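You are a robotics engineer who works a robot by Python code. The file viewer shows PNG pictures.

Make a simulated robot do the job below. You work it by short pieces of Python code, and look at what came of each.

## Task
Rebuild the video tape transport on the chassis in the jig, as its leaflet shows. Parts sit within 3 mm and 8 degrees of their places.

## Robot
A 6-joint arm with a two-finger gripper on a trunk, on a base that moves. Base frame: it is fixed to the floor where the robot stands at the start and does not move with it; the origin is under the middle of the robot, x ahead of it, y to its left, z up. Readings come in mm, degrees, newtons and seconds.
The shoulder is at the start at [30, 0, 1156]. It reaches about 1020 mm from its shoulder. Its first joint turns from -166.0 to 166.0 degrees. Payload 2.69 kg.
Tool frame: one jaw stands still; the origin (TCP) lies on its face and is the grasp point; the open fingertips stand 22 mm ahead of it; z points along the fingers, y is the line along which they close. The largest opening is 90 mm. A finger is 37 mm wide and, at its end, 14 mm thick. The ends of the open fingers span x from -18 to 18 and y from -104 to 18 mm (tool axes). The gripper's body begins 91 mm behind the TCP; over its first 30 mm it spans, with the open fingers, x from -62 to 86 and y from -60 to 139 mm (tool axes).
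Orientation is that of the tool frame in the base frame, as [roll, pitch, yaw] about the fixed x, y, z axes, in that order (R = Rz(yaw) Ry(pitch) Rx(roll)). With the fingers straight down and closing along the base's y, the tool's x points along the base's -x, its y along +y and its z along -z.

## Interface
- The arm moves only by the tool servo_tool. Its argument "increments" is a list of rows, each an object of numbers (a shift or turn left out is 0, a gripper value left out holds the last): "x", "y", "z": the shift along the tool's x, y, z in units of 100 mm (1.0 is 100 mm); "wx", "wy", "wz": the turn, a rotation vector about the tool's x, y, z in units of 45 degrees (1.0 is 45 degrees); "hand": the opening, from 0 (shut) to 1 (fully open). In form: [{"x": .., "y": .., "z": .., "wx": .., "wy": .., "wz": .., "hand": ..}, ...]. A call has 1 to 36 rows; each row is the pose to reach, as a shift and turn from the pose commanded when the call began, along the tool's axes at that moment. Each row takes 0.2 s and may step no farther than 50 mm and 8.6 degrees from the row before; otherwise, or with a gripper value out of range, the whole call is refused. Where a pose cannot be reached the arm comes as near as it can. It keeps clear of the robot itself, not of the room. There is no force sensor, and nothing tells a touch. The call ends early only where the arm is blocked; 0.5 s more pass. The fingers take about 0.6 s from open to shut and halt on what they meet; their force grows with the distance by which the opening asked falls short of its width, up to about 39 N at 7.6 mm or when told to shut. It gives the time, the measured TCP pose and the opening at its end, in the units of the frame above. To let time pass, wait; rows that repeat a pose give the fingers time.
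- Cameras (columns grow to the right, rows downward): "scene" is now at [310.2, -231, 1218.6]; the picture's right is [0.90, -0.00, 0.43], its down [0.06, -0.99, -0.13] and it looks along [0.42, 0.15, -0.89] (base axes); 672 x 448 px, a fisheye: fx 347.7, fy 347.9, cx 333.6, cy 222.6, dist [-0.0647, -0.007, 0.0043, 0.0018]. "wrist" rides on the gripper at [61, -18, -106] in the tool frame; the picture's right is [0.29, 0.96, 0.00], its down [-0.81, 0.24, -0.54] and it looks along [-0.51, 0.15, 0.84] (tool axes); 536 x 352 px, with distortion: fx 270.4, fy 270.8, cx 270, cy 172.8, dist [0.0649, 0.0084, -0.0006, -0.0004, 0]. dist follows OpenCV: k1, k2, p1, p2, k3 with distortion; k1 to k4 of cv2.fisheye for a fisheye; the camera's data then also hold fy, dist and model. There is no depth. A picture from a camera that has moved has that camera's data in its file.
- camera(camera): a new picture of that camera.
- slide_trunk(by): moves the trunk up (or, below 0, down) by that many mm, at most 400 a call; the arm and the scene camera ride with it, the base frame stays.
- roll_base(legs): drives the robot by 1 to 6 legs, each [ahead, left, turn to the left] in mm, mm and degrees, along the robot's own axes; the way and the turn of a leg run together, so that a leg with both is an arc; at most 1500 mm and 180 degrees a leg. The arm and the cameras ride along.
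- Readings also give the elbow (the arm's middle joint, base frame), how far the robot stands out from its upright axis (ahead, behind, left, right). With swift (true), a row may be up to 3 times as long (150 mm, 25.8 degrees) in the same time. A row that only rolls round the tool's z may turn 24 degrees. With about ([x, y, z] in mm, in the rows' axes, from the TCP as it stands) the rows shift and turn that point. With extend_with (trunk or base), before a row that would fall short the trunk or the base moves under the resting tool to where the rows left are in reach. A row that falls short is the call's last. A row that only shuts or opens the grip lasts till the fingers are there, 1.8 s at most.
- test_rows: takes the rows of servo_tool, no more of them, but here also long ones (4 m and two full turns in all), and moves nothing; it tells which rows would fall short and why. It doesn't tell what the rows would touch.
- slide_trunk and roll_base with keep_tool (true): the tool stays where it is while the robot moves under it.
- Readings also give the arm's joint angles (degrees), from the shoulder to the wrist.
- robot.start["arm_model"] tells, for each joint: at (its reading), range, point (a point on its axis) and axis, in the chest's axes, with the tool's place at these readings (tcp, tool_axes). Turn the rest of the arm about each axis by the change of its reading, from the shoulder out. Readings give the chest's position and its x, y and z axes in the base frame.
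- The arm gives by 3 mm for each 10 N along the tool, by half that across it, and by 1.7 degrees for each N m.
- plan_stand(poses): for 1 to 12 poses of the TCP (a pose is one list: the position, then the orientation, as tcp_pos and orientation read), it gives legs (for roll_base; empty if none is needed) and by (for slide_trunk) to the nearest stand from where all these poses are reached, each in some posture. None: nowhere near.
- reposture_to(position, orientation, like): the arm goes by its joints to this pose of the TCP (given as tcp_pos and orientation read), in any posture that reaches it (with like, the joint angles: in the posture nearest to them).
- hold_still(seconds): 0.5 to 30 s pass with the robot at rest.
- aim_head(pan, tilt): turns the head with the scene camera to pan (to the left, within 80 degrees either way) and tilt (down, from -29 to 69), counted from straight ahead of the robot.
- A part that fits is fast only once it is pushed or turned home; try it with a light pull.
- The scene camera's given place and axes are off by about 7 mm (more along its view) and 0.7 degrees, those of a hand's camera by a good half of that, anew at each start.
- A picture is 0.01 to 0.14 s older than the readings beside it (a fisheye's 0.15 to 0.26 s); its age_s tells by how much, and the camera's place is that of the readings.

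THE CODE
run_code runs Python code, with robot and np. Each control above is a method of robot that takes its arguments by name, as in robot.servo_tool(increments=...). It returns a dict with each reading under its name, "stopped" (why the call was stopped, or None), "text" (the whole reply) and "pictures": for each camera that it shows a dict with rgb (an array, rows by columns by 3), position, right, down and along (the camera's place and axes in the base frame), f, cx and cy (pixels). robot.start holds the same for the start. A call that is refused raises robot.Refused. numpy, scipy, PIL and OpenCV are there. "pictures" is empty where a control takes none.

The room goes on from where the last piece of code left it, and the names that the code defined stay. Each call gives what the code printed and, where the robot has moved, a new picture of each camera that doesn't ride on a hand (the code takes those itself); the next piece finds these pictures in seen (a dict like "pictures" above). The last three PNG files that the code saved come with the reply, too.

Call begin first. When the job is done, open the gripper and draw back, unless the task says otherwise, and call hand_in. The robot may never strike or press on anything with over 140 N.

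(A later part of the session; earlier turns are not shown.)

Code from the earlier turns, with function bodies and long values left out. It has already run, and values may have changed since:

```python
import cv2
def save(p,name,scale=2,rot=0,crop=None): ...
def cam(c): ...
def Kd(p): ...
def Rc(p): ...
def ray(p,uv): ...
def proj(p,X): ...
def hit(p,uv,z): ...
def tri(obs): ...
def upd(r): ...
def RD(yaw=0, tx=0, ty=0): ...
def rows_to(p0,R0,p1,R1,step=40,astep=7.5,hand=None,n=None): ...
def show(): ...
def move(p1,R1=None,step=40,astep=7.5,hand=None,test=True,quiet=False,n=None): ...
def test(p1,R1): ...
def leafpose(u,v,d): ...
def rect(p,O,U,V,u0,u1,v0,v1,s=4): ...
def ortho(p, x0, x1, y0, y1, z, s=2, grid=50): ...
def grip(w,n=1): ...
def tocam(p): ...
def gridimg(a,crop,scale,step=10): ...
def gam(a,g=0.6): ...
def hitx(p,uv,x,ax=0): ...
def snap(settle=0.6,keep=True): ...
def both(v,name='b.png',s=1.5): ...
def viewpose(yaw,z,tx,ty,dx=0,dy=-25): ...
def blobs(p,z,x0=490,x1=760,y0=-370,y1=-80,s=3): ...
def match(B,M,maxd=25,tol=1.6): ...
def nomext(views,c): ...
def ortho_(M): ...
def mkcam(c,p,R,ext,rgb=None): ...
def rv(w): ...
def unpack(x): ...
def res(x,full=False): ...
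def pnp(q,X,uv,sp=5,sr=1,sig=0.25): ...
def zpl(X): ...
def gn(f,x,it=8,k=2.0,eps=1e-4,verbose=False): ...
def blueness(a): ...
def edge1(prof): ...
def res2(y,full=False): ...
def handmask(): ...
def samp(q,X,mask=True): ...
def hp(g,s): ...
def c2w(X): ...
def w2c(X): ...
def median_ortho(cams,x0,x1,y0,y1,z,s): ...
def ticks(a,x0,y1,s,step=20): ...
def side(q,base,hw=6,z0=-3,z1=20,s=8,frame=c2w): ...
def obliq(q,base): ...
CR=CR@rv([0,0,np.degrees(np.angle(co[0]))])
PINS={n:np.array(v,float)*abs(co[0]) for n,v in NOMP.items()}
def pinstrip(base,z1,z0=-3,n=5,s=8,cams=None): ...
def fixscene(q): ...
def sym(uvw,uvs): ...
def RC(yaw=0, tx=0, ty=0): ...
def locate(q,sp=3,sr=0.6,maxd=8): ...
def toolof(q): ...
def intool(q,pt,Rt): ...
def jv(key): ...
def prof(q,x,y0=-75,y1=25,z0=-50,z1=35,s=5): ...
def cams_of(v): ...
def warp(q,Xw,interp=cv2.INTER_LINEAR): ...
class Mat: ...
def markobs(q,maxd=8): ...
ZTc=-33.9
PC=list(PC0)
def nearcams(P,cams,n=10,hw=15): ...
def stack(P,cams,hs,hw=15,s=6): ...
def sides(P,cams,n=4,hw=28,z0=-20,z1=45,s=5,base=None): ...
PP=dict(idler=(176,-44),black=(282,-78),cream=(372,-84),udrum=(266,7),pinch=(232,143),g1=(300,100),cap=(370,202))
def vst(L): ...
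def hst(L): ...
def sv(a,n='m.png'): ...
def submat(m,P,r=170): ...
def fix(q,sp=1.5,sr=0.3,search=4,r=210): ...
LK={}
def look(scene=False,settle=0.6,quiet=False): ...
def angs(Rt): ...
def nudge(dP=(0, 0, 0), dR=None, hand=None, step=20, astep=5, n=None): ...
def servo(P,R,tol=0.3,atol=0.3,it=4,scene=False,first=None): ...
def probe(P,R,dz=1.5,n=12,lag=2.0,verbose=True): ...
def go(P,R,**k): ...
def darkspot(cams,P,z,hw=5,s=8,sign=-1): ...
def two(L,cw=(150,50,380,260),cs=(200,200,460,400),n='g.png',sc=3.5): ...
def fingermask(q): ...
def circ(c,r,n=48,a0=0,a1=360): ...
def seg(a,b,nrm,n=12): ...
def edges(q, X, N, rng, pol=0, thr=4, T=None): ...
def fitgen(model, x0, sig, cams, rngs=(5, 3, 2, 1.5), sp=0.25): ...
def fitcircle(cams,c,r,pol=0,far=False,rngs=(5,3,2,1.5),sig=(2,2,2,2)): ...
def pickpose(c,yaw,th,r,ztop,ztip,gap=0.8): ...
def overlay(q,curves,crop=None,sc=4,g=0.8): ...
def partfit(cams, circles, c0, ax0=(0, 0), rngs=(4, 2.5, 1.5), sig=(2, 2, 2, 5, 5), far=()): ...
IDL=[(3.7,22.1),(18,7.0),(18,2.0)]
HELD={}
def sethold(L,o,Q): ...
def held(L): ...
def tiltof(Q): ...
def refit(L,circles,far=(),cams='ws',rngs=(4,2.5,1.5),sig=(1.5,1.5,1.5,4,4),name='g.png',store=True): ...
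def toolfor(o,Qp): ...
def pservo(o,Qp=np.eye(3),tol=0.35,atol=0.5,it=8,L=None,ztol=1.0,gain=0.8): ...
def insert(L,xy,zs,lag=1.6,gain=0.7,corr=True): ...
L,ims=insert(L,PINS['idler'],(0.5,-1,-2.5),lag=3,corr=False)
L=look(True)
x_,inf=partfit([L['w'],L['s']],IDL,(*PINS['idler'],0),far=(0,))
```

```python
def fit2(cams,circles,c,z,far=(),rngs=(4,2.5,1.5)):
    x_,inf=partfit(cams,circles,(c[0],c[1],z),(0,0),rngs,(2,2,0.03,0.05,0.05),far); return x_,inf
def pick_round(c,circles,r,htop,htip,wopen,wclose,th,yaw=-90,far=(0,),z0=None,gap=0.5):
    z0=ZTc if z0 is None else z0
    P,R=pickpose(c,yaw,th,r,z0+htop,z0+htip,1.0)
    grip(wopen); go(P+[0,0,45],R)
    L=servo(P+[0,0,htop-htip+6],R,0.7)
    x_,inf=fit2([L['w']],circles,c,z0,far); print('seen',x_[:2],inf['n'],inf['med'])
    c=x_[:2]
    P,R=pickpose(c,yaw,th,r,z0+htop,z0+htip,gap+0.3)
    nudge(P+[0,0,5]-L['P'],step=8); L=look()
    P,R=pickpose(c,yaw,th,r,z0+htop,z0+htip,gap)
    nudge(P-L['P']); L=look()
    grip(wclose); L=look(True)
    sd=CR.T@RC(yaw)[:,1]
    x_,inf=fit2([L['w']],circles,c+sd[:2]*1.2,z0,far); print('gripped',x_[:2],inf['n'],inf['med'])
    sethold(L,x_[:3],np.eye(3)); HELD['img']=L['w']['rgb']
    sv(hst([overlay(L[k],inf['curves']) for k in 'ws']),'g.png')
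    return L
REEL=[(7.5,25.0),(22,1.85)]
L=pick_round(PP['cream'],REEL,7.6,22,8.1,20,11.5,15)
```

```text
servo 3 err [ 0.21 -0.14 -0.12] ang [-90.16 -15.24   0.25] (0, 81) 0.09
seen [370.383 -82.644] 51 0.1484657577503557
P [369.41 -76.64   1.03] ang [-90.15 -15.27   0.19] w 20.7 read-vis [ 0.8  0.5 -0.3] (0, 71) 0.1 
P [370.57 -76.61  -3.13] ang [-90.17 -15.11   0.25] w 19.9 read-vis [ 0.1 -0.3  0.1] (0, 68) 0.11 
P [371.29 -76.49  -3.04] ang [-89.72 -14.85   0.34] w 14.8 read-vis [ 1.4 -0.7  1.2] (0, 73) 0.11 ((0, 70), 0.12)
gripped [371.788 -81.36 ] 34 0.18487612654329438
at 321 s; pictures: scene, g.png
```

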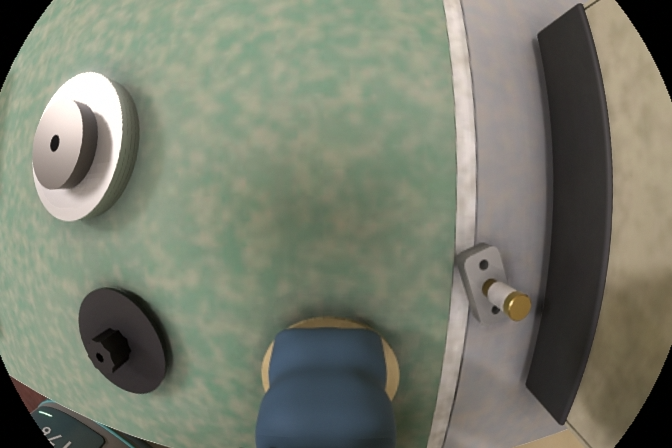

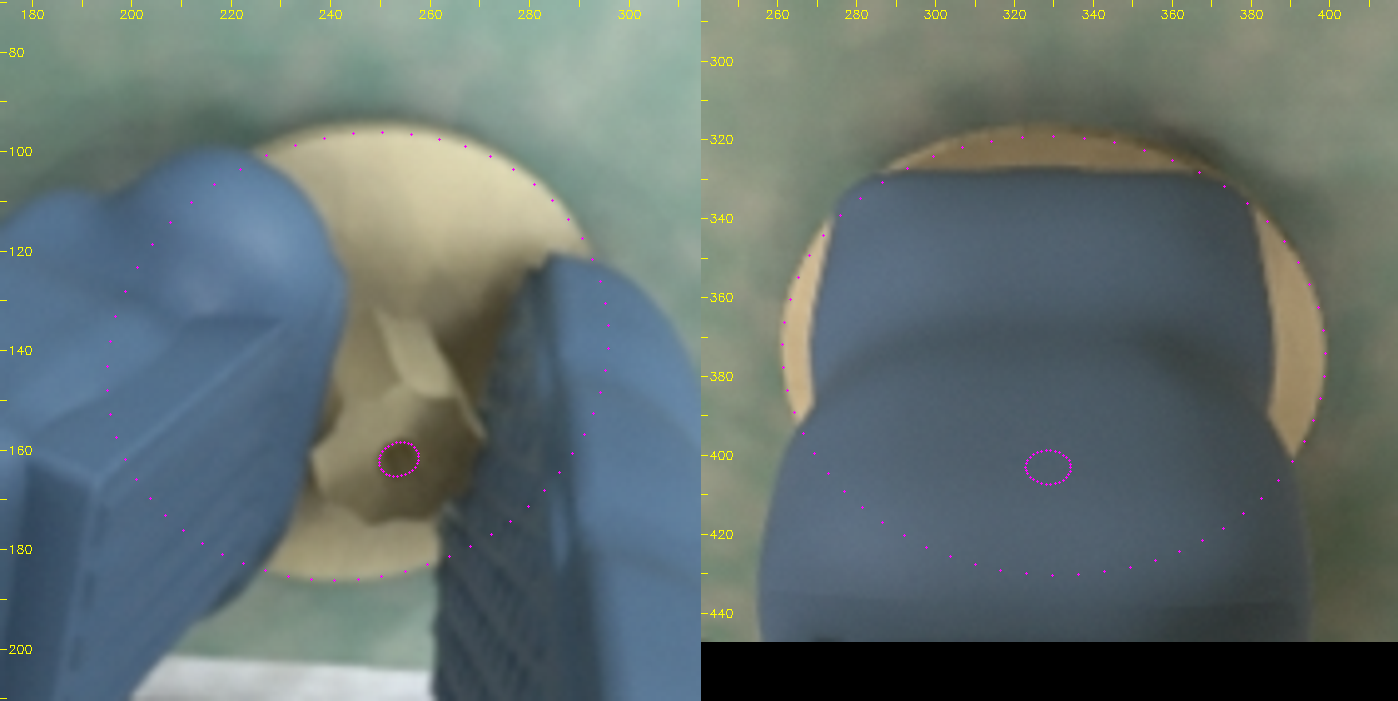

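```python
nudge((0,0,15),step=5); L=look(True); x_=refit(L,REEL,far=(0,),store=False,name='b.png')
def carry(xy,zb,Qp=np.eye(3),zsafe=75):
    L=LK; oc,_=held(L)
    if oc[2]<zsafe: nudge((0,0,zsafe-oc[2]),step=30)
    P,R=toolfor((*xy,zsafe),Qp); go(P,R,step=30)
    P,R=toolfor((*xy,zb+8),Qp); go(P,R,step=20)
    return pservo((*xy,zb),Qp)
L=carry(PINS['cream'],30)
L=look(True); x_=refit(L,REEL,far=(0,),store=False)
```

```text
P [370.59 -76.36  11.76] ang [-89.73 -14.87   0.39] w 14.6 read-vis [1.6 0.3 0.4] (0, 79) 0.1 ((0, 81), 0.12)
part [371.73 -79.68 -19.11   4.06  -1.04] pred [371.07 -81.23 -19.1 ] [0.02 0.05] sd [0.03 0.14 0.11 0.43 0.2 ] 50 0.15
  e [-1.28  0.33  7.17] a 0.47 (19, 82) 0.11 14.6
  e [-0.22 -1.06 -0.24] a 0.37 (19, 80) 0.11 14.6
  e [0.36 0.88 0.33] a 0.35 (18, 80) 0.12 14.6
  e [ 0.03 -0.22  0.07] a 0.22 (18, 80) 0.11 14.6
P [-45.52  56.82  60.93] ang [-89.91 -14.83   0.47] w 14.6 read-vis [1.1 0.4 0.7] (18, 80) 0.12 ((16, 101), 0.15)
part [-44.49  53.31  29.72   3.24  -0.48] pred [-45.1   51.93  30.08] [-0.02  0.13] sd [0.03 0.11 0.07 0.31 0.15] 55 0.14
at 333 s; pictures: scene, b.png, g.png
```

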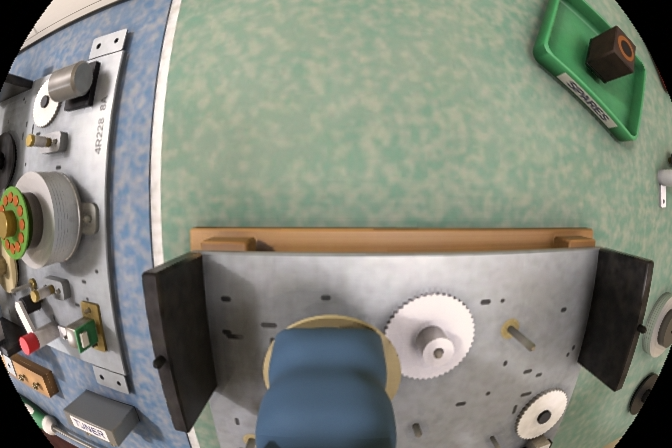

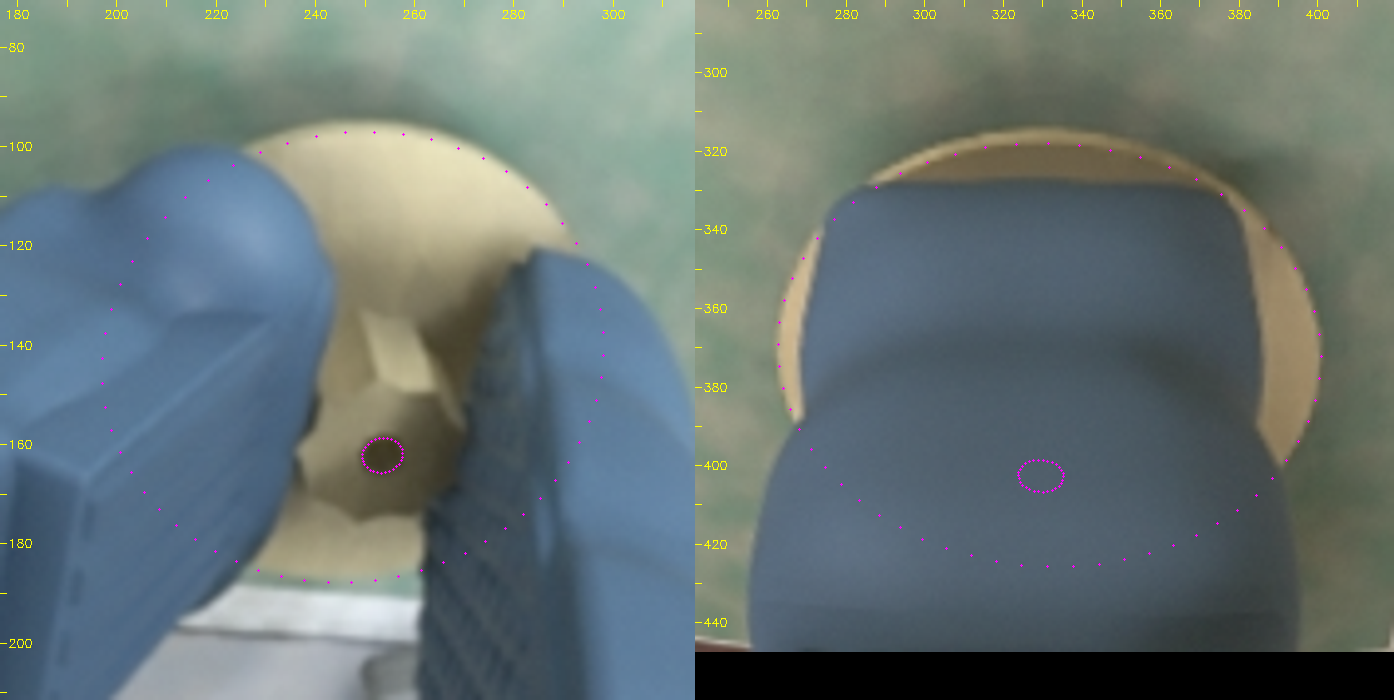

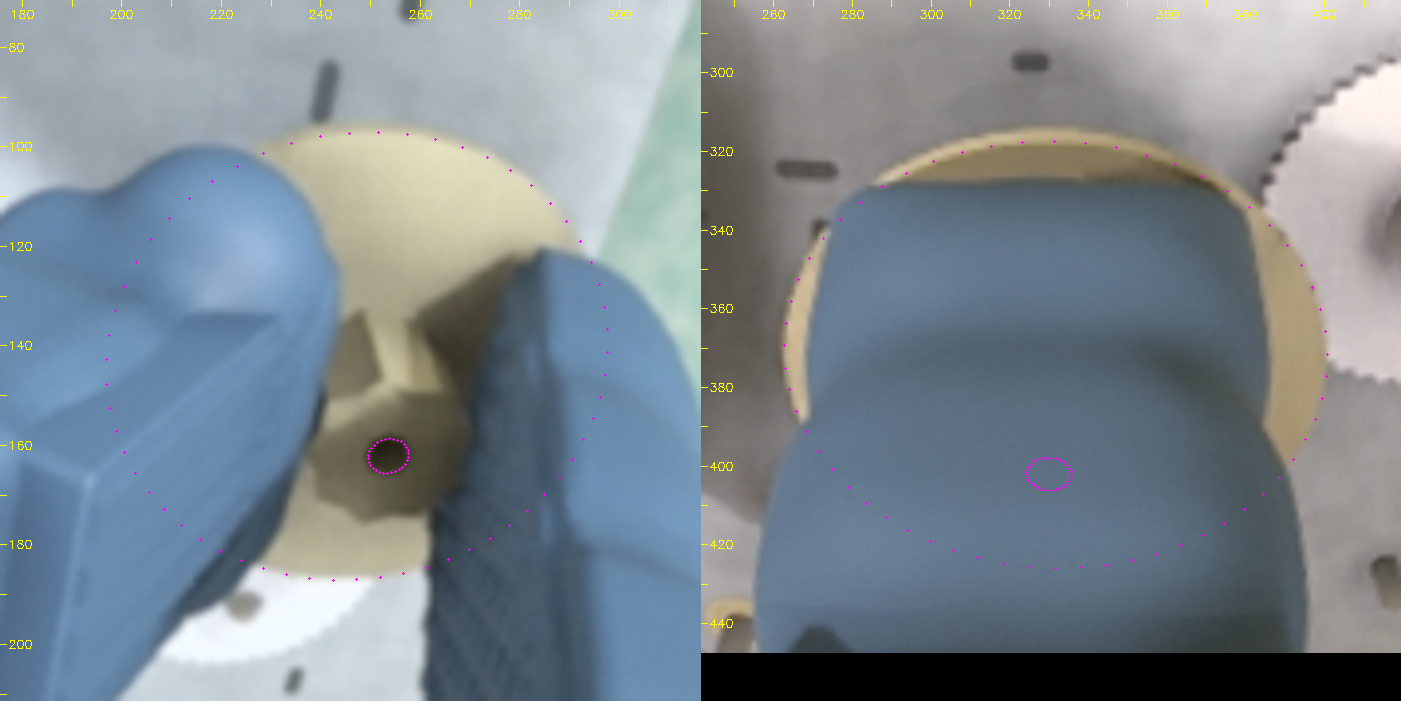

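```python
def partfit(cams,circles,c0,ax0=(0,0),rngs=(4,2.5,1.5),sig=(2,2,2,5,5),far=()):
    def model(x,q):
        o=np.array(x[:3]);Q=rv([x[3],x[4],0]); out=[]
        for k,cc in enumerate(circles):
            h,r=cc[:2]; mode=cc[2] if len(cc)>2 else ('far' if k in far else 'all')
            X,N=circ((0,0,h),r,120 if r>10 else 30); T=np.cross(N,[0,0,1.])@Q.T@CR.T; X=c2w(X@Q.T+o); N=N@Q.T@CR.T
            d=q['position']-X; f=(d*N).sum(1)/np.linalg.norm(d,axis=1)
            keep=f<0.02 if mode=='far' else (f>-0.02 if mode=='near' else np.ones(len(X),bool))
            out.append((X,N,T,0,keep))
        return out
    x,inf=fitgen(model,[*c0,*ax0],sig,cams,rngs)
    inf['curves']=[e[0][::2] for e in model(x,cams[0])]
    return x,inf
for n in ('cream','black'):
  for hb in (4.5,5,5.5,6):
    x_,inf=partfit(nearcams(PP[n],PC,10,25),[(7.5,25.0,'far'),(hb,25.0,'near'),(22,1.85)],(*PP[n],ZTc),rngs=(2,1.5)); print(n,hb,x_.round(2),inf['n'],round(inf['med'],3))
REEL=[(7.5,25.0,'far'),(5.5,25.0,'near'),(22,1.85)]
x_=refit(L,REEL,store=False,rngs=(3,2,1.5))
x_=refit(L,REEL,store=False,rngs=(3,2,1.5),cams='w',name='b.png')
```

```text
cream 4.5 [370.45 -82.7  -33.52   0.25   0.4 ] 1516 0.205
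cream 5 [370.47 -82.71 -33.61   0.04   0.12] 1514 0.172
cream 5.5 [370.46 -82.71 -33.63   0.     0.04] 1515 0.17
cream 6 [370.43 -82.7  -33.58   0.1    0.08] 1517 0.163
black 4.5 [281.24 -76.63 -34.12   0.56   0.42] 1513 0.204
black 5 [281.23 -76.62 -34.17   0.32   0.33] 1514 0.174
black 5.5 [281.24 -76.62 -34.26  -0.02   0.22] 1499 0.172
black 6 [281.23 -76.62 -34.31  -0.25   0.06] 1486 0.197
part [-44.2   53.54  31.14   5.2   -3.15] pred [-45.1   51.93  30.08] [-0.02  0.13] sd [0.03 0.1  0.07 0.29 0.18] 129 0.31
part [-43.86  54.48  28.56   5.03  -0.14] pred [-45.1   51.93  30.08] [-0.02  0.13] sd [0.12 0.21 0.21 0.41 0.16] 69 0.2
at 333 s; pictures: g.png, b.png
```

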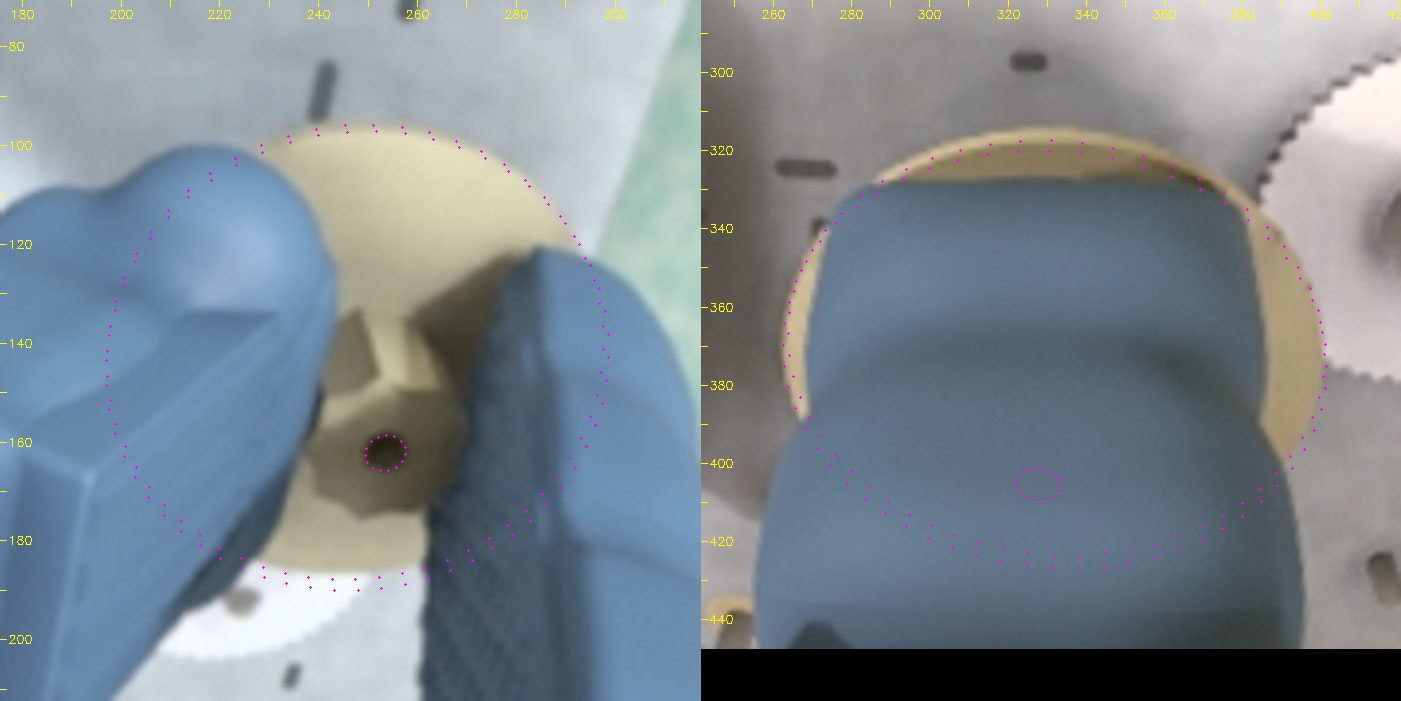

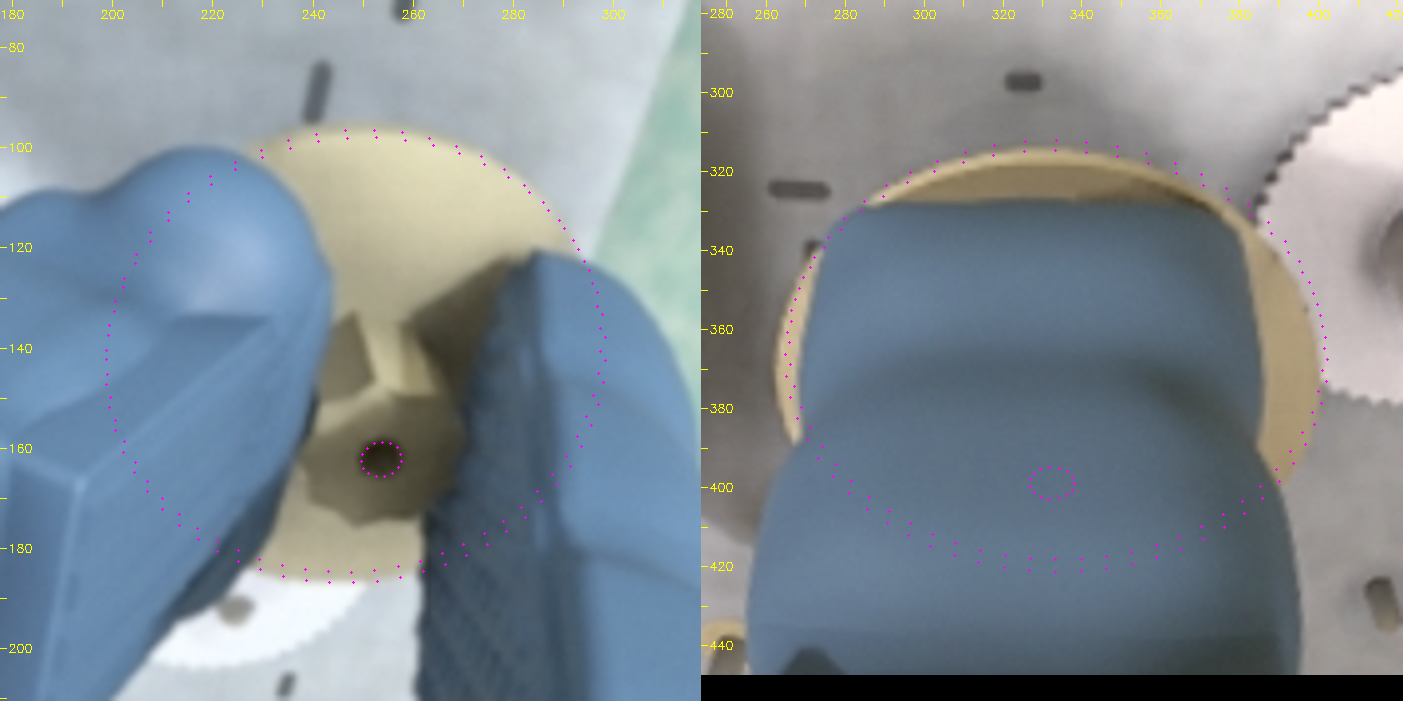

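```python
def chroma(q,fn):
    o=dict(q); a=cv2.GaussianBlur(q['rgb'].astype(np.float32),(0,0),0.3)+2; g=fn(a); o['lin']=np.dstack([g,g,g]).astype(np.float32); fingermask(o); return o
yellow=lambda a:np.clip((a[...,0]-a[...,2])/(a[...,0]+a[...,2]),-0.03,0.13)*900
def anchored(L,circles,hpiv,cams,rngs=(3,2,1.5),sig=(0.3,0.3,0.3,5,5),name='g.png',store=False):
    o,Q=held(L); top=o+Q[:,2]*hpiv
    cc=[(c[0]-hpiv,)+tuple(c[1:]) for c in circles]
    x_,inf=partfit(cams,cc,top,tiltof(Q),rngs,sig)
    Qn=rv([x_[3],x_[4],0]); on=x_[:3]-Qn[:,2]*hpiv
    print('top shift',(x_[:3]-top).round(2),'tilt',x_[3:].round(2),'bottom',on.round(2),'pred',o.round(2),inf['n'],round(inf['med'],2))
    if store: sethold(L,on,Qn)
    sv(hst([overlay(L[c],inf['curves']) for c in 'ws' if c in L]),name)
    return on,Qn
on,Qn=anchored(L,REEL,22,[chroma(L['w'],yellow),chroma(L['s'],yellow)])
```

```text
top shift [ 0.2   0.71 -0.88] tilt [ 1.67 -1.46] bottom [-44.29  53.29  29.22] pred [-45.1   51.93  30.08] 105 0.15
at 333 s; pictures: g.png
```

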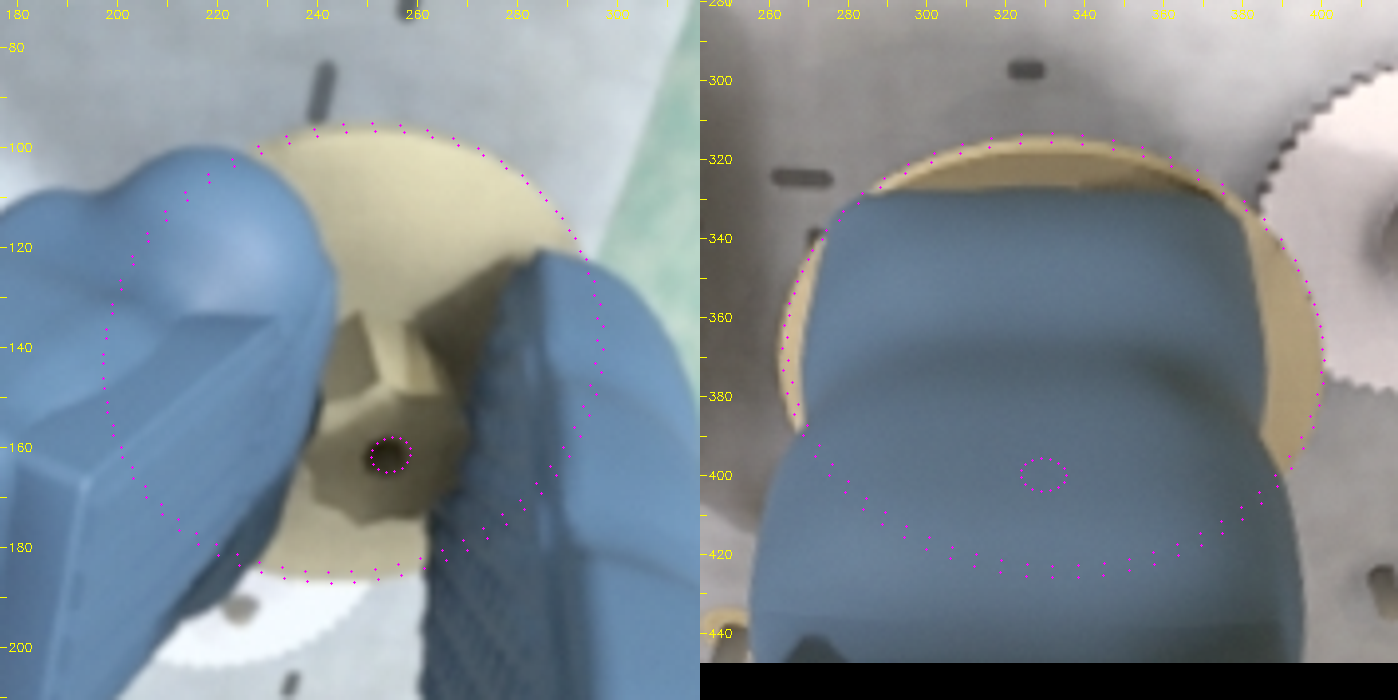

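```python
sethold(L,(-44.45,53.3,29.7),rv([2.8,-0.8,0]))
L=pservo((*PINS['cream'],29),L=L)
L,ims=insert(L,PINS['cream'],(27,25.5,24,22,19,14,9,6))
sv(hst([gridimg(a,(200,80,320,200),3.3) for a in ims[-4:]]),'g.png')
```

```text
e [0.69 1.14 0.7 ] a 2.91 (18, 80) 0.12 14.6
  e [ 0.34 -0.37 -0.15] a 0.41 (19, 87) 0.12 14.6
  e [ 0.04 -0.53 -0.32] a 0.38 (19, 88) 0.12 14.6
  e [-0.23  0.48  0.38] a 0.19 (19, 88) 0.11 14.6
  e [-0.24  0.49  0.39] a 0.18 (19, 88) 0.11 14.6
  e [ 0.28 -0.67 -0.13] a 0.18 (19, 86) 0.12 14.6
  e [-0.02  0.19  0.54] a 0.17 (19, 86) 0.11 14.6
cmd z 27 part [ 0.43 -0.05 26.54] ang [-90.03 -12.13   1.42] 14.6 (19, 86)
cmd z 25.5 part [ 0.18 -0.15 25.29] ang [-90.04 -12.12   1.42] 14.6 (19, 85)
cmd z 24 part [-0.06 -0.25 24.02] ang [-90.04 -12.13   1.43] 14.6 (20, 83)
cmd z 22 part [-0.12  0.24 22.63] ang [-90.02 -11.99   1.39] 14.6 (20, 86)
cmd z 19 part [ 0.33  0.47 19.46] ang [-90.04 -11.98   1.44] 14.6 (19, 83)
cmd z 14 part [-0.02  0.3  13.4 ] ang [-90.02 -12.13   1.4 ] 14.6 (18, 81)
cmd z 9 part [ 0.22 -0.09  8.22] ang [-90.03 -12.14   1.42] 14.6 (19, 80)
cmd z 6 part [-0.03 -0.25  5.93] ang [-90.03 -12.14   1.43] 14.6 (19, 74)
at 349 s; pictures: scene, g.png
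```

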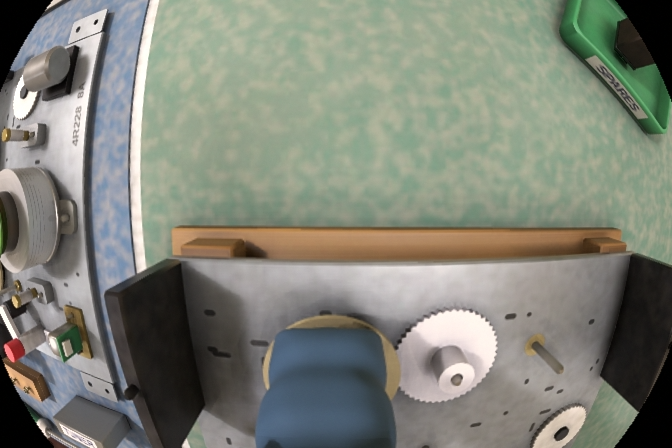

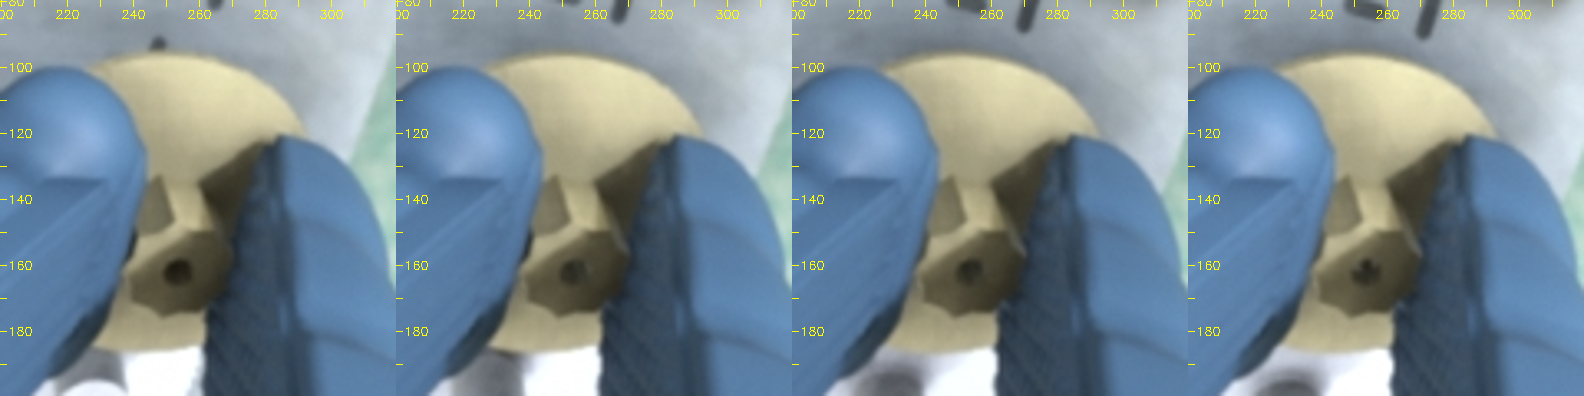

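```python
L,ims=insert(L,PINS['cream'],(4,2,0,-1.5,-3),lag=2.4,corr=False)
nudge((0,0,2.0)); grip(20); L=look()
nudge((0,1,35),step=10); L=look(True)
x_,inf=partfit([L['w'],L['s']],REEL,(*PINS['cream'],0)); print(x_,inf['n'],inf['med'])
sv(hst([overlay(L[c],inf['curves']) for c in 'ws']),'g.png')
```

```text
cmd z 4 part [-0.2  -0.27  3.64] ang [-90.02 -12.16   1.42] 14.6 (19, 73)
cmd z 2 part [-0.26  0.22  1.27] ang [-90.02 -12.06   1.4 ] 14.6 (17, 72)
cmd z 0 part [0.33 0.13 0.01] ang [-90.03 -12.12   1.45] 14.6 (18, 69)
cmd z -1.5 part [ 0.23  0.22 -0.19] ang [-90.04 -11.97   1.42] 14.2 (18, 69)
cmd z -3 part [ 0.23  0.22 -0.21] ang [-90.04 -12.06   1.42] 14.2 (18, 69)
held up
P [-45.64  57.44  29.94] ang [-90.02 -12.04   1.35] w 20.3 read-vis [ 0.8 -0.8  0. ] (18, 69) 0.15 
P [-45.89  58.82  64.7 ] ang [-90.05 -11.98   1.38] w 20.3 read-vis [ 1.1 -0.   0.8] (18, 89) 0.11 ((14, 96), 0.14)
[-45.372  51.558   0.55    1.106   0.771] 170 0.20094627430163592
at 357 s; pictures: scene, g.png
```

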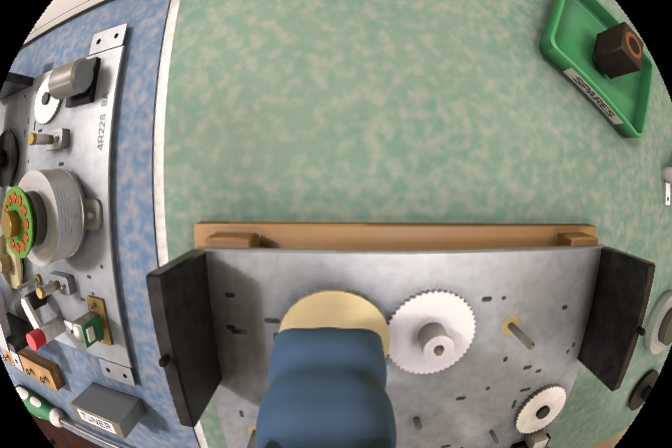

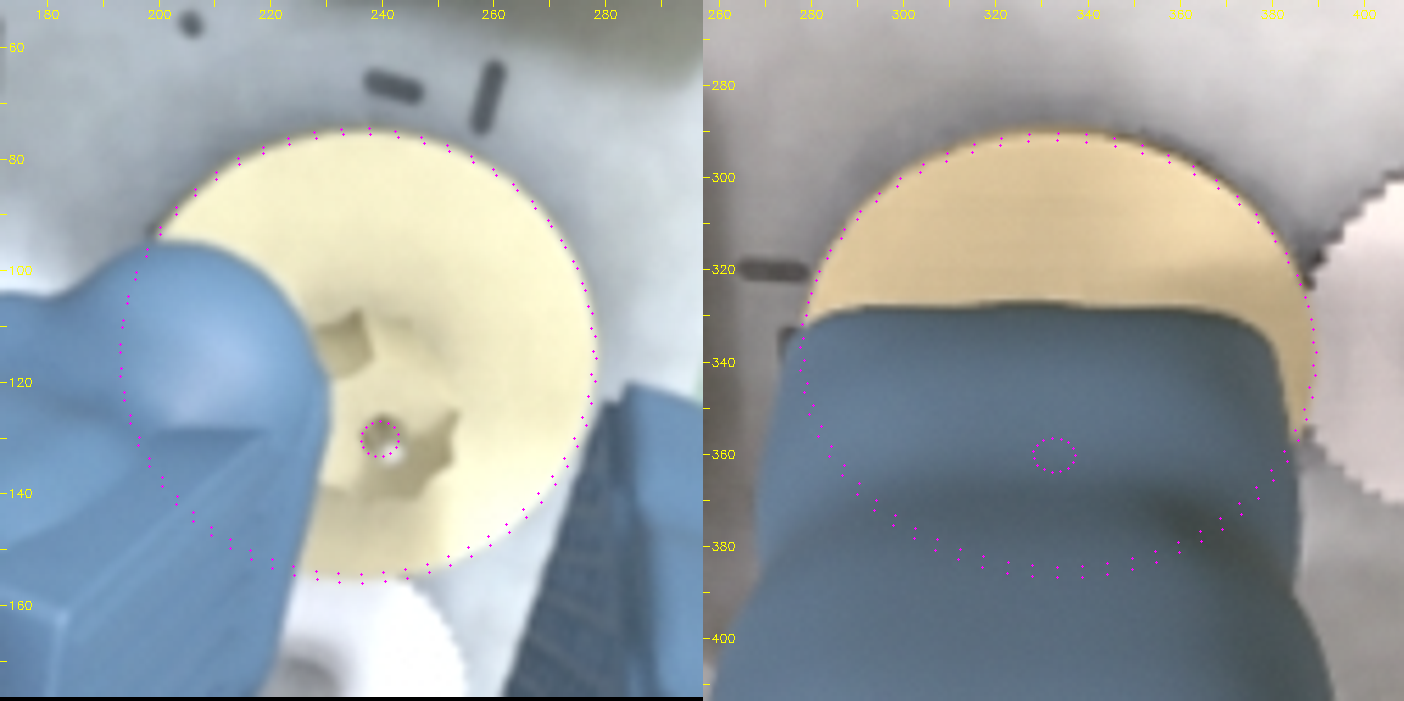

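```python
nudge((0,0,40),step=30)
go((270,-60,105),RC(-90,-15))
L=pick_round(PP['black'],[(7.5,25.0,'far'),(5.5,25.0,'near'),(22,1.75)],7.6,22,7.9,20,11.5,15,far=())
```

```text
servo 2 err [ 0.2   0.2  -0.27] ang [-89.87 -15.13   0.12] (0, 59) 0.14
seen [281.185 -76.975] 92 0.08806913026614928
P [281.98 -70.42   1.4 ] ang [-89.84 -15.13   0.09] w 20.3 read-vis [ 0.8  0.2 -0.1] (0, 56) 0.15 
P [280.61 -71.58  -3.07] ang [-89.83 -15.1    0.05] w 20.3 read-vis [-0.3  1.2 -0.2] (0, 48) 0.12 
P [280.33 -71.83  -3.27] ang [-89.85 -15.02   0.13] w 14.7 read-vis [-0.3  1.2 -0.2] (0, 49) 0.13 ((0, 93), 0.11)
gripped [281.263 -76.662] 70 0.13770284385916276
at 369 s; pictures: scene, g.png
```

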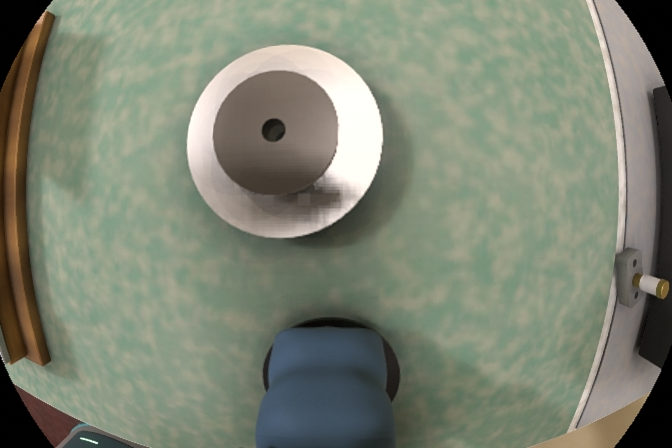

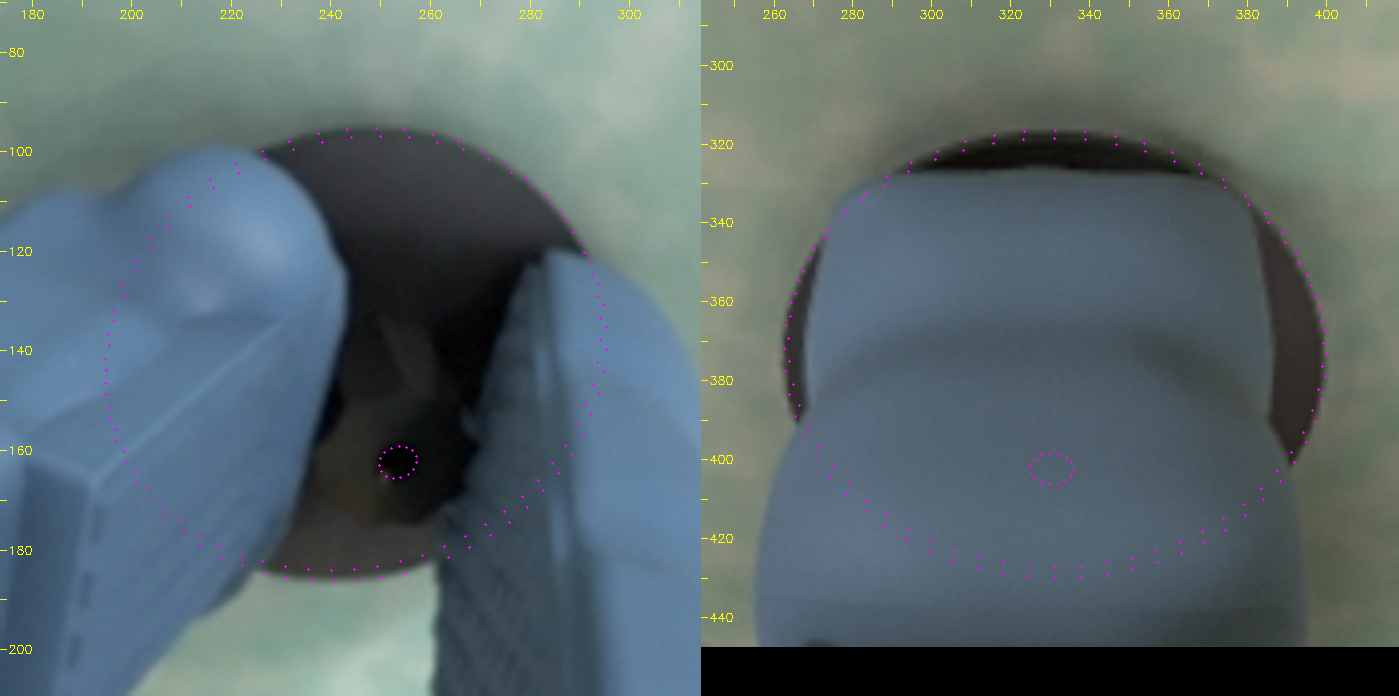

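```python
REELB=[(7.3,24.9,'far'),(5.3,24.9,'near'),(22,1.75)]
nudge((0,0,15),step=5); L=look(True); anchored(L,REELB,22,[L['w'],L['s']],name='b.png')
L=carry(PINS['black'],30)
L=look(True); on,Qn=anchored(L,REELB,22,[L['w'],L['s']])
```

```text
P [280.57 -71.43  10.79] ang [-89.83 -15.04   0.1 ] w 14.3 read-vis [-0.  -0.6  1.7] (0, 60) 0.15 ((0, 116), 0.12)
top shift [ 0.46  0.09 -0.14] tilt [ 3.57 -1.3 ] bottom [282.47 -74.81 -20.39] pred [281.52 -76.26 -20.3 ] 122 0.17
  e [-0.15 -0.02  9.44] a 0.34 (6, 81) 0.09 14.1
  e [-0.12 -0.08 -0.09] a 0.37 (6, 79) 0.09 13.8
P [43.9  56.98 60.99] ang [-89.93 -14.89  -0.21] w 13.8 read-vis [ 0.3  0.7 -0. ] (6, 79) 0.1 ((12, 190), 0.17)
top shift [ 0.67  0.13 -0.06] tilt [ 4.21 -1.5 ] bottom [46.13 53.87 29.92] pred [45.01 52.07 29.91] 114 0.23
at 379 s; pictures: scene, b.png, g.png
```

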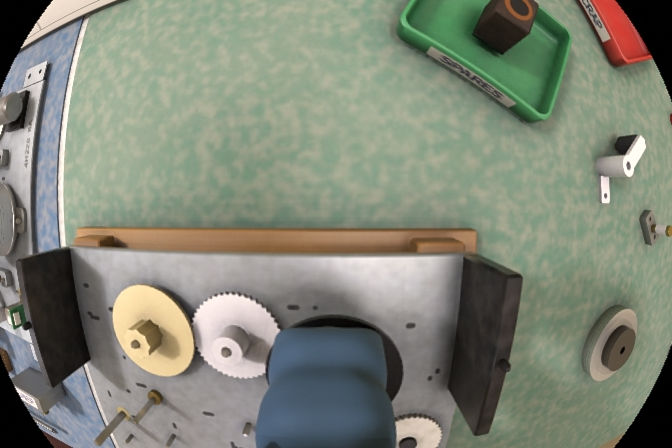

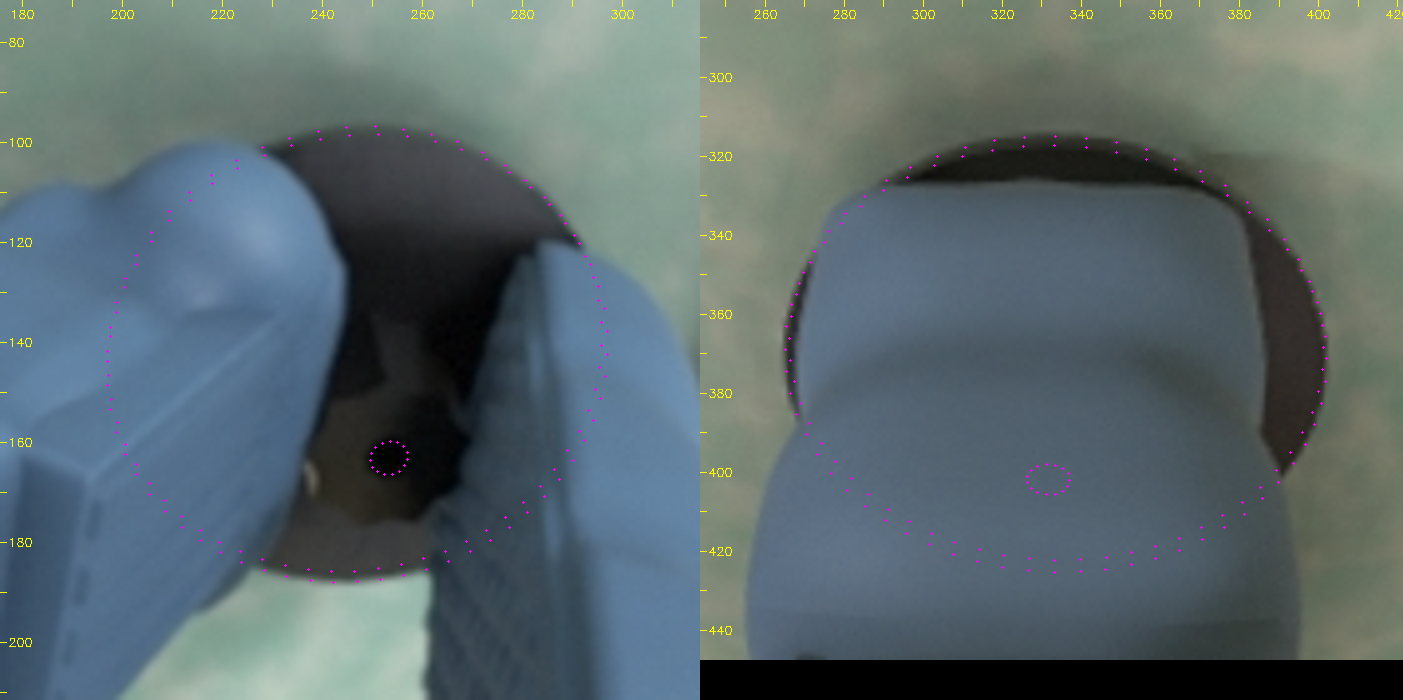

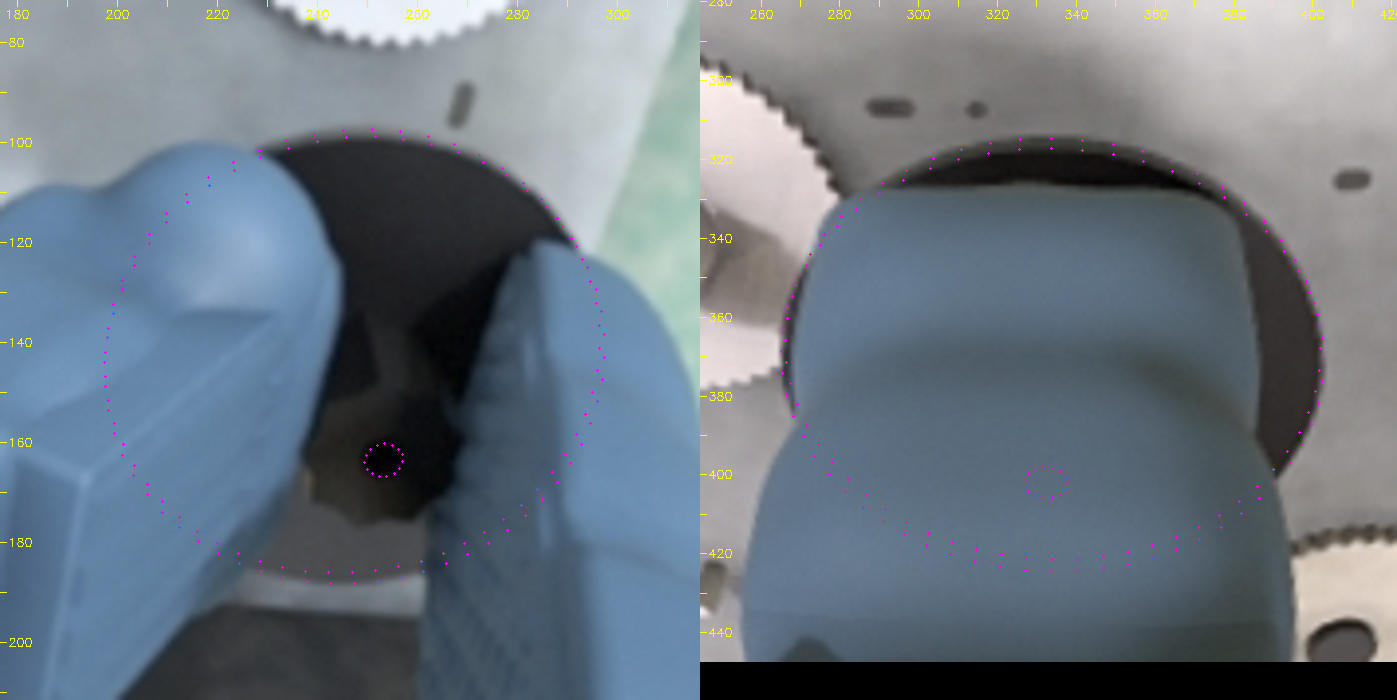

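```python
sethold(L,on,rv([4.0,-1.0,0]))
L=pservo((*PINS['black'],28.5),L=L,it=5,tol=0.45)
L=look(True,0); anchored(L,REELB,22,[L['w'],L['s']],name='b.png')
L,ims=insert(L,PINS['black'],(26.5,25,23,20,14,8,4,1.5,-0.5,-2.5),lag=1.9)
sv(hst([gridimg(gam(a),(200,80,320,200),3.3) for a in ims[-4:]]),'g.png')
```

```text
e [0.99 1.71 1.42] a 4.12 (6, 79) 0.1 13.8
  e [-0.42  0.55  0.58] a 0.33 (7, 89) 0.11 13.8
  e [-0.31  0.41 -0.66] a 0.34 (7, 87) 0.1 13.8
  e [0.82 0.35 0.07] a 0.36 (7, 88) 0.09 13.8
  e [-0.09 -0.77 -0.16] a 0.35 (6, 89) 0.09 13.8
  e [-0.75 -0.07  0.71] a 0.4 (7, 88) 0.1 13.8
P [42.53 57.51 59.99] ang [-90.05 -10.62   0.49] w 13.8 read-vis [1.6 0.6 0.2] (7, 88) 0.1 ((12, 163), 0.18)
top shift [-0.09 -0.05 -0.05] tilt [-0.2 -0.6] bottom [44.4  52.08 29.16] pred [44.38 52.09 29.21] 112 0.2
cmd z 26.5 part [ 0.4   0.85 26.46] ang [-90.04 -10.62   0.47] 13.8 (7, 86)
cmd z 25 part [ 0.53 -0.28 25.19] ang [-90.04 -10.65   0.51] 13.8 (6, 87)
cmd z 23 part [-0.6  -0.46 23.46] ang [-90.05 -10.6    0.52] 13.8 (7, 84)
cmd z 20 part [-0.5  -0.6  20.16] ang [-90.05 -10.62   0.51] 13.8 (7, 83)
cmd z 14 part [-0.28 -0.41 14.53] ang [-90.05 -10.62   0.51] 13.8 (6, 80)
cmd z 8 part [-0.16 -0.01  8.41] ang [-90.05 -10.61   0.51] 13.8 (7, 79)
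cmd z 4 part [-0.1   0.18  4.13] ang [-90.06 -10.49   0.53] 13.8 (7, 78)
cmd z 1.5 part [-0.4  -0.06  1.41] ang [-90.03 -10.63   0.47] 13.8 (7, 77)
cmd z -0.5 part [-0.1   0.16  0.15] ang [-90.05 -10.52   0.52] 13.8 (7, 74)
cmd z -2.5 part [-0.02  0.19  0.08] ang [-90.07 -10.53   0.52] 13.8 (7, 75)
held up
at 396 s; pictures: scene, b.png, g.png
```

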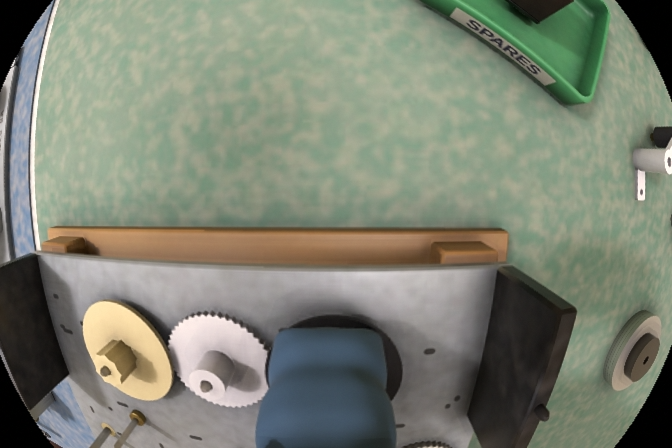

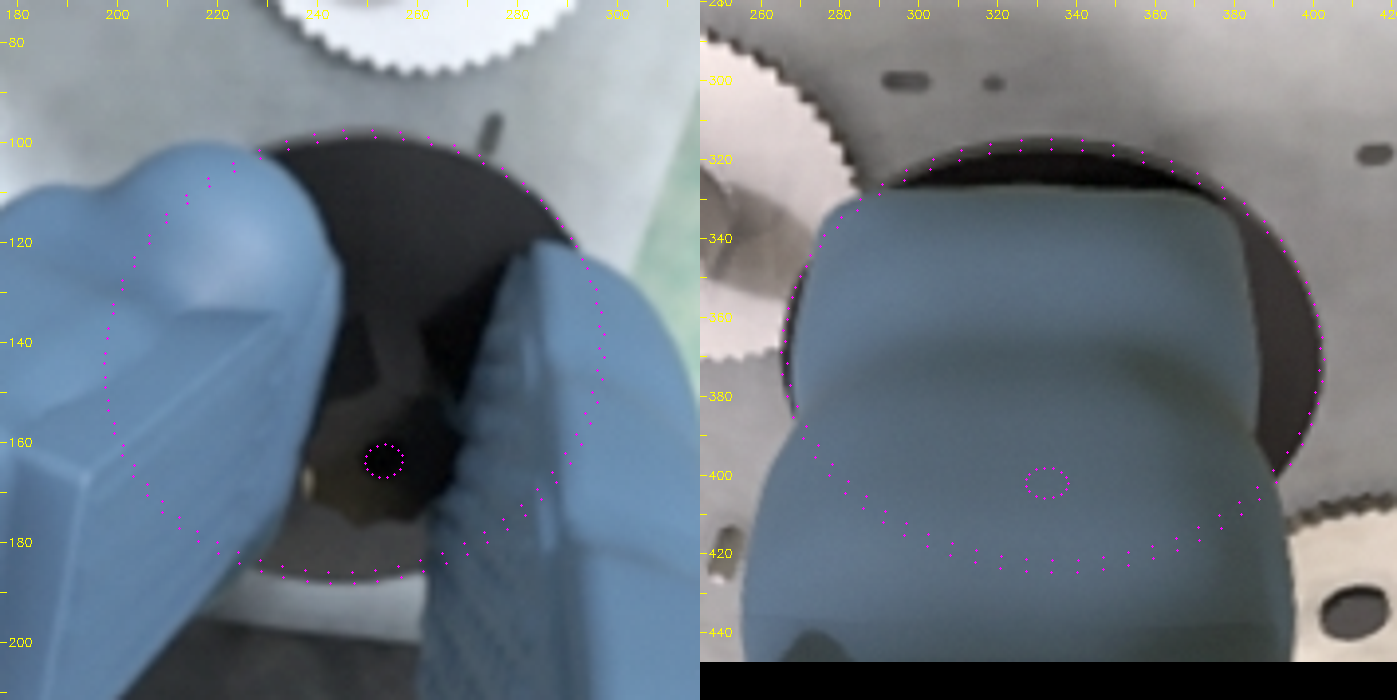

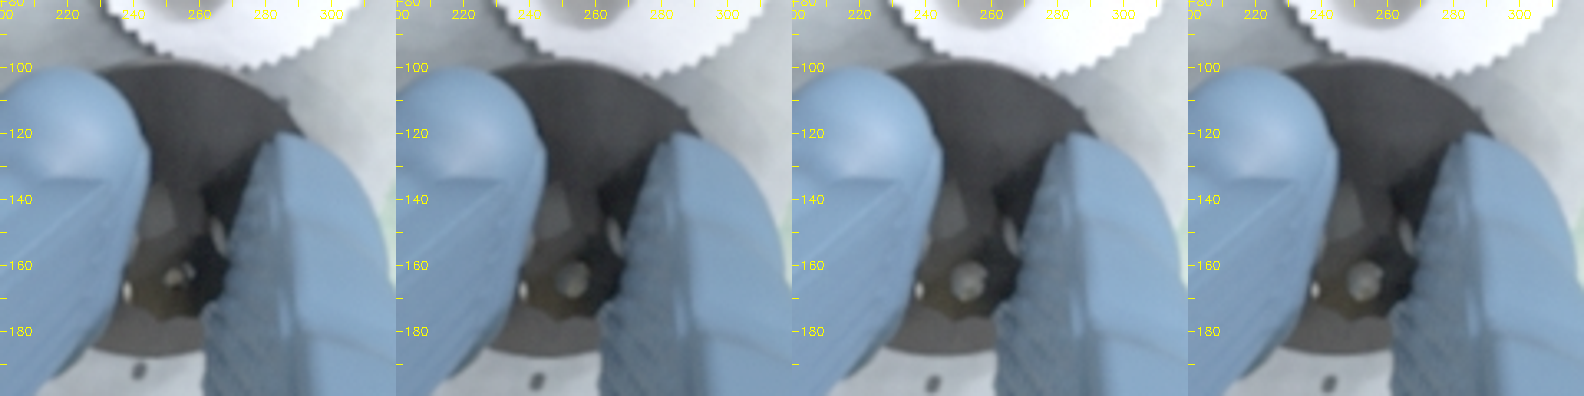

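```python
nudge((0,0,2.0)); grip(20); nudge((0,1,35),step=10); 
go((20,30,110),RC(-90)); grip(90); L=look(True)
for n,cs in (('cream',REEL),('idler',[(3.7,22.1,'far'),(18,7.0)]),('black',REELB)):
    x_,inf=partfit([L['w'],L['s']],cs,(*PINS[n],0),rngs=(2,1.5)); print(n,x_.round(2),inf['n'],round(inf['med'],2))
sv(L['s']['rgb'],'b.png')
r=upd(robot.slide_trunk(by=250)); show()
go((0,-60,400),RC(0))
upd(robot.aim_head(pan=0,tilt=-29)); upd(robot.hold_still(seconds=0.6)); F1=fixscene(cam('scene'))
go((-250,-150,400),RC(40)); upd(robot.hold_still(seconds=0.6)); F2=fixscene(cam('scene'))
sv(hst([gridimg(F1['rgb'],(0,0,672,448),1.3,20),gridimg(F2['rgb'],(0,0,672,448),1.3,20)]),'g.png')
```

```text
P [ 19.44  29.7  109.97] ang [-89.96   0.13  -0.08] w 89.5 read-vis [ 0.9 -0.2  0.1] (13, 130) 0.08 ((21, 127), 0.19)
cream [-45.12  51.6    0.31   1.07  -0.89] 248 0.15
idler [ 0.13 52.38 -0.25  0.05  0.09] 185 0.21
black [44.99 52.28 -0.65 -1.12  0.05] 229 0.14
t 404.3 tcp [657.3, -243.5, 1176.2] ori [-179.9, 0.1, 102.2] w 89.5 J [-0.4, 16.3, 0.0, 115.2, -0.1, 48.4, 90.0] stop None
at 412 s; pictures: scene, b.png, g.png
```

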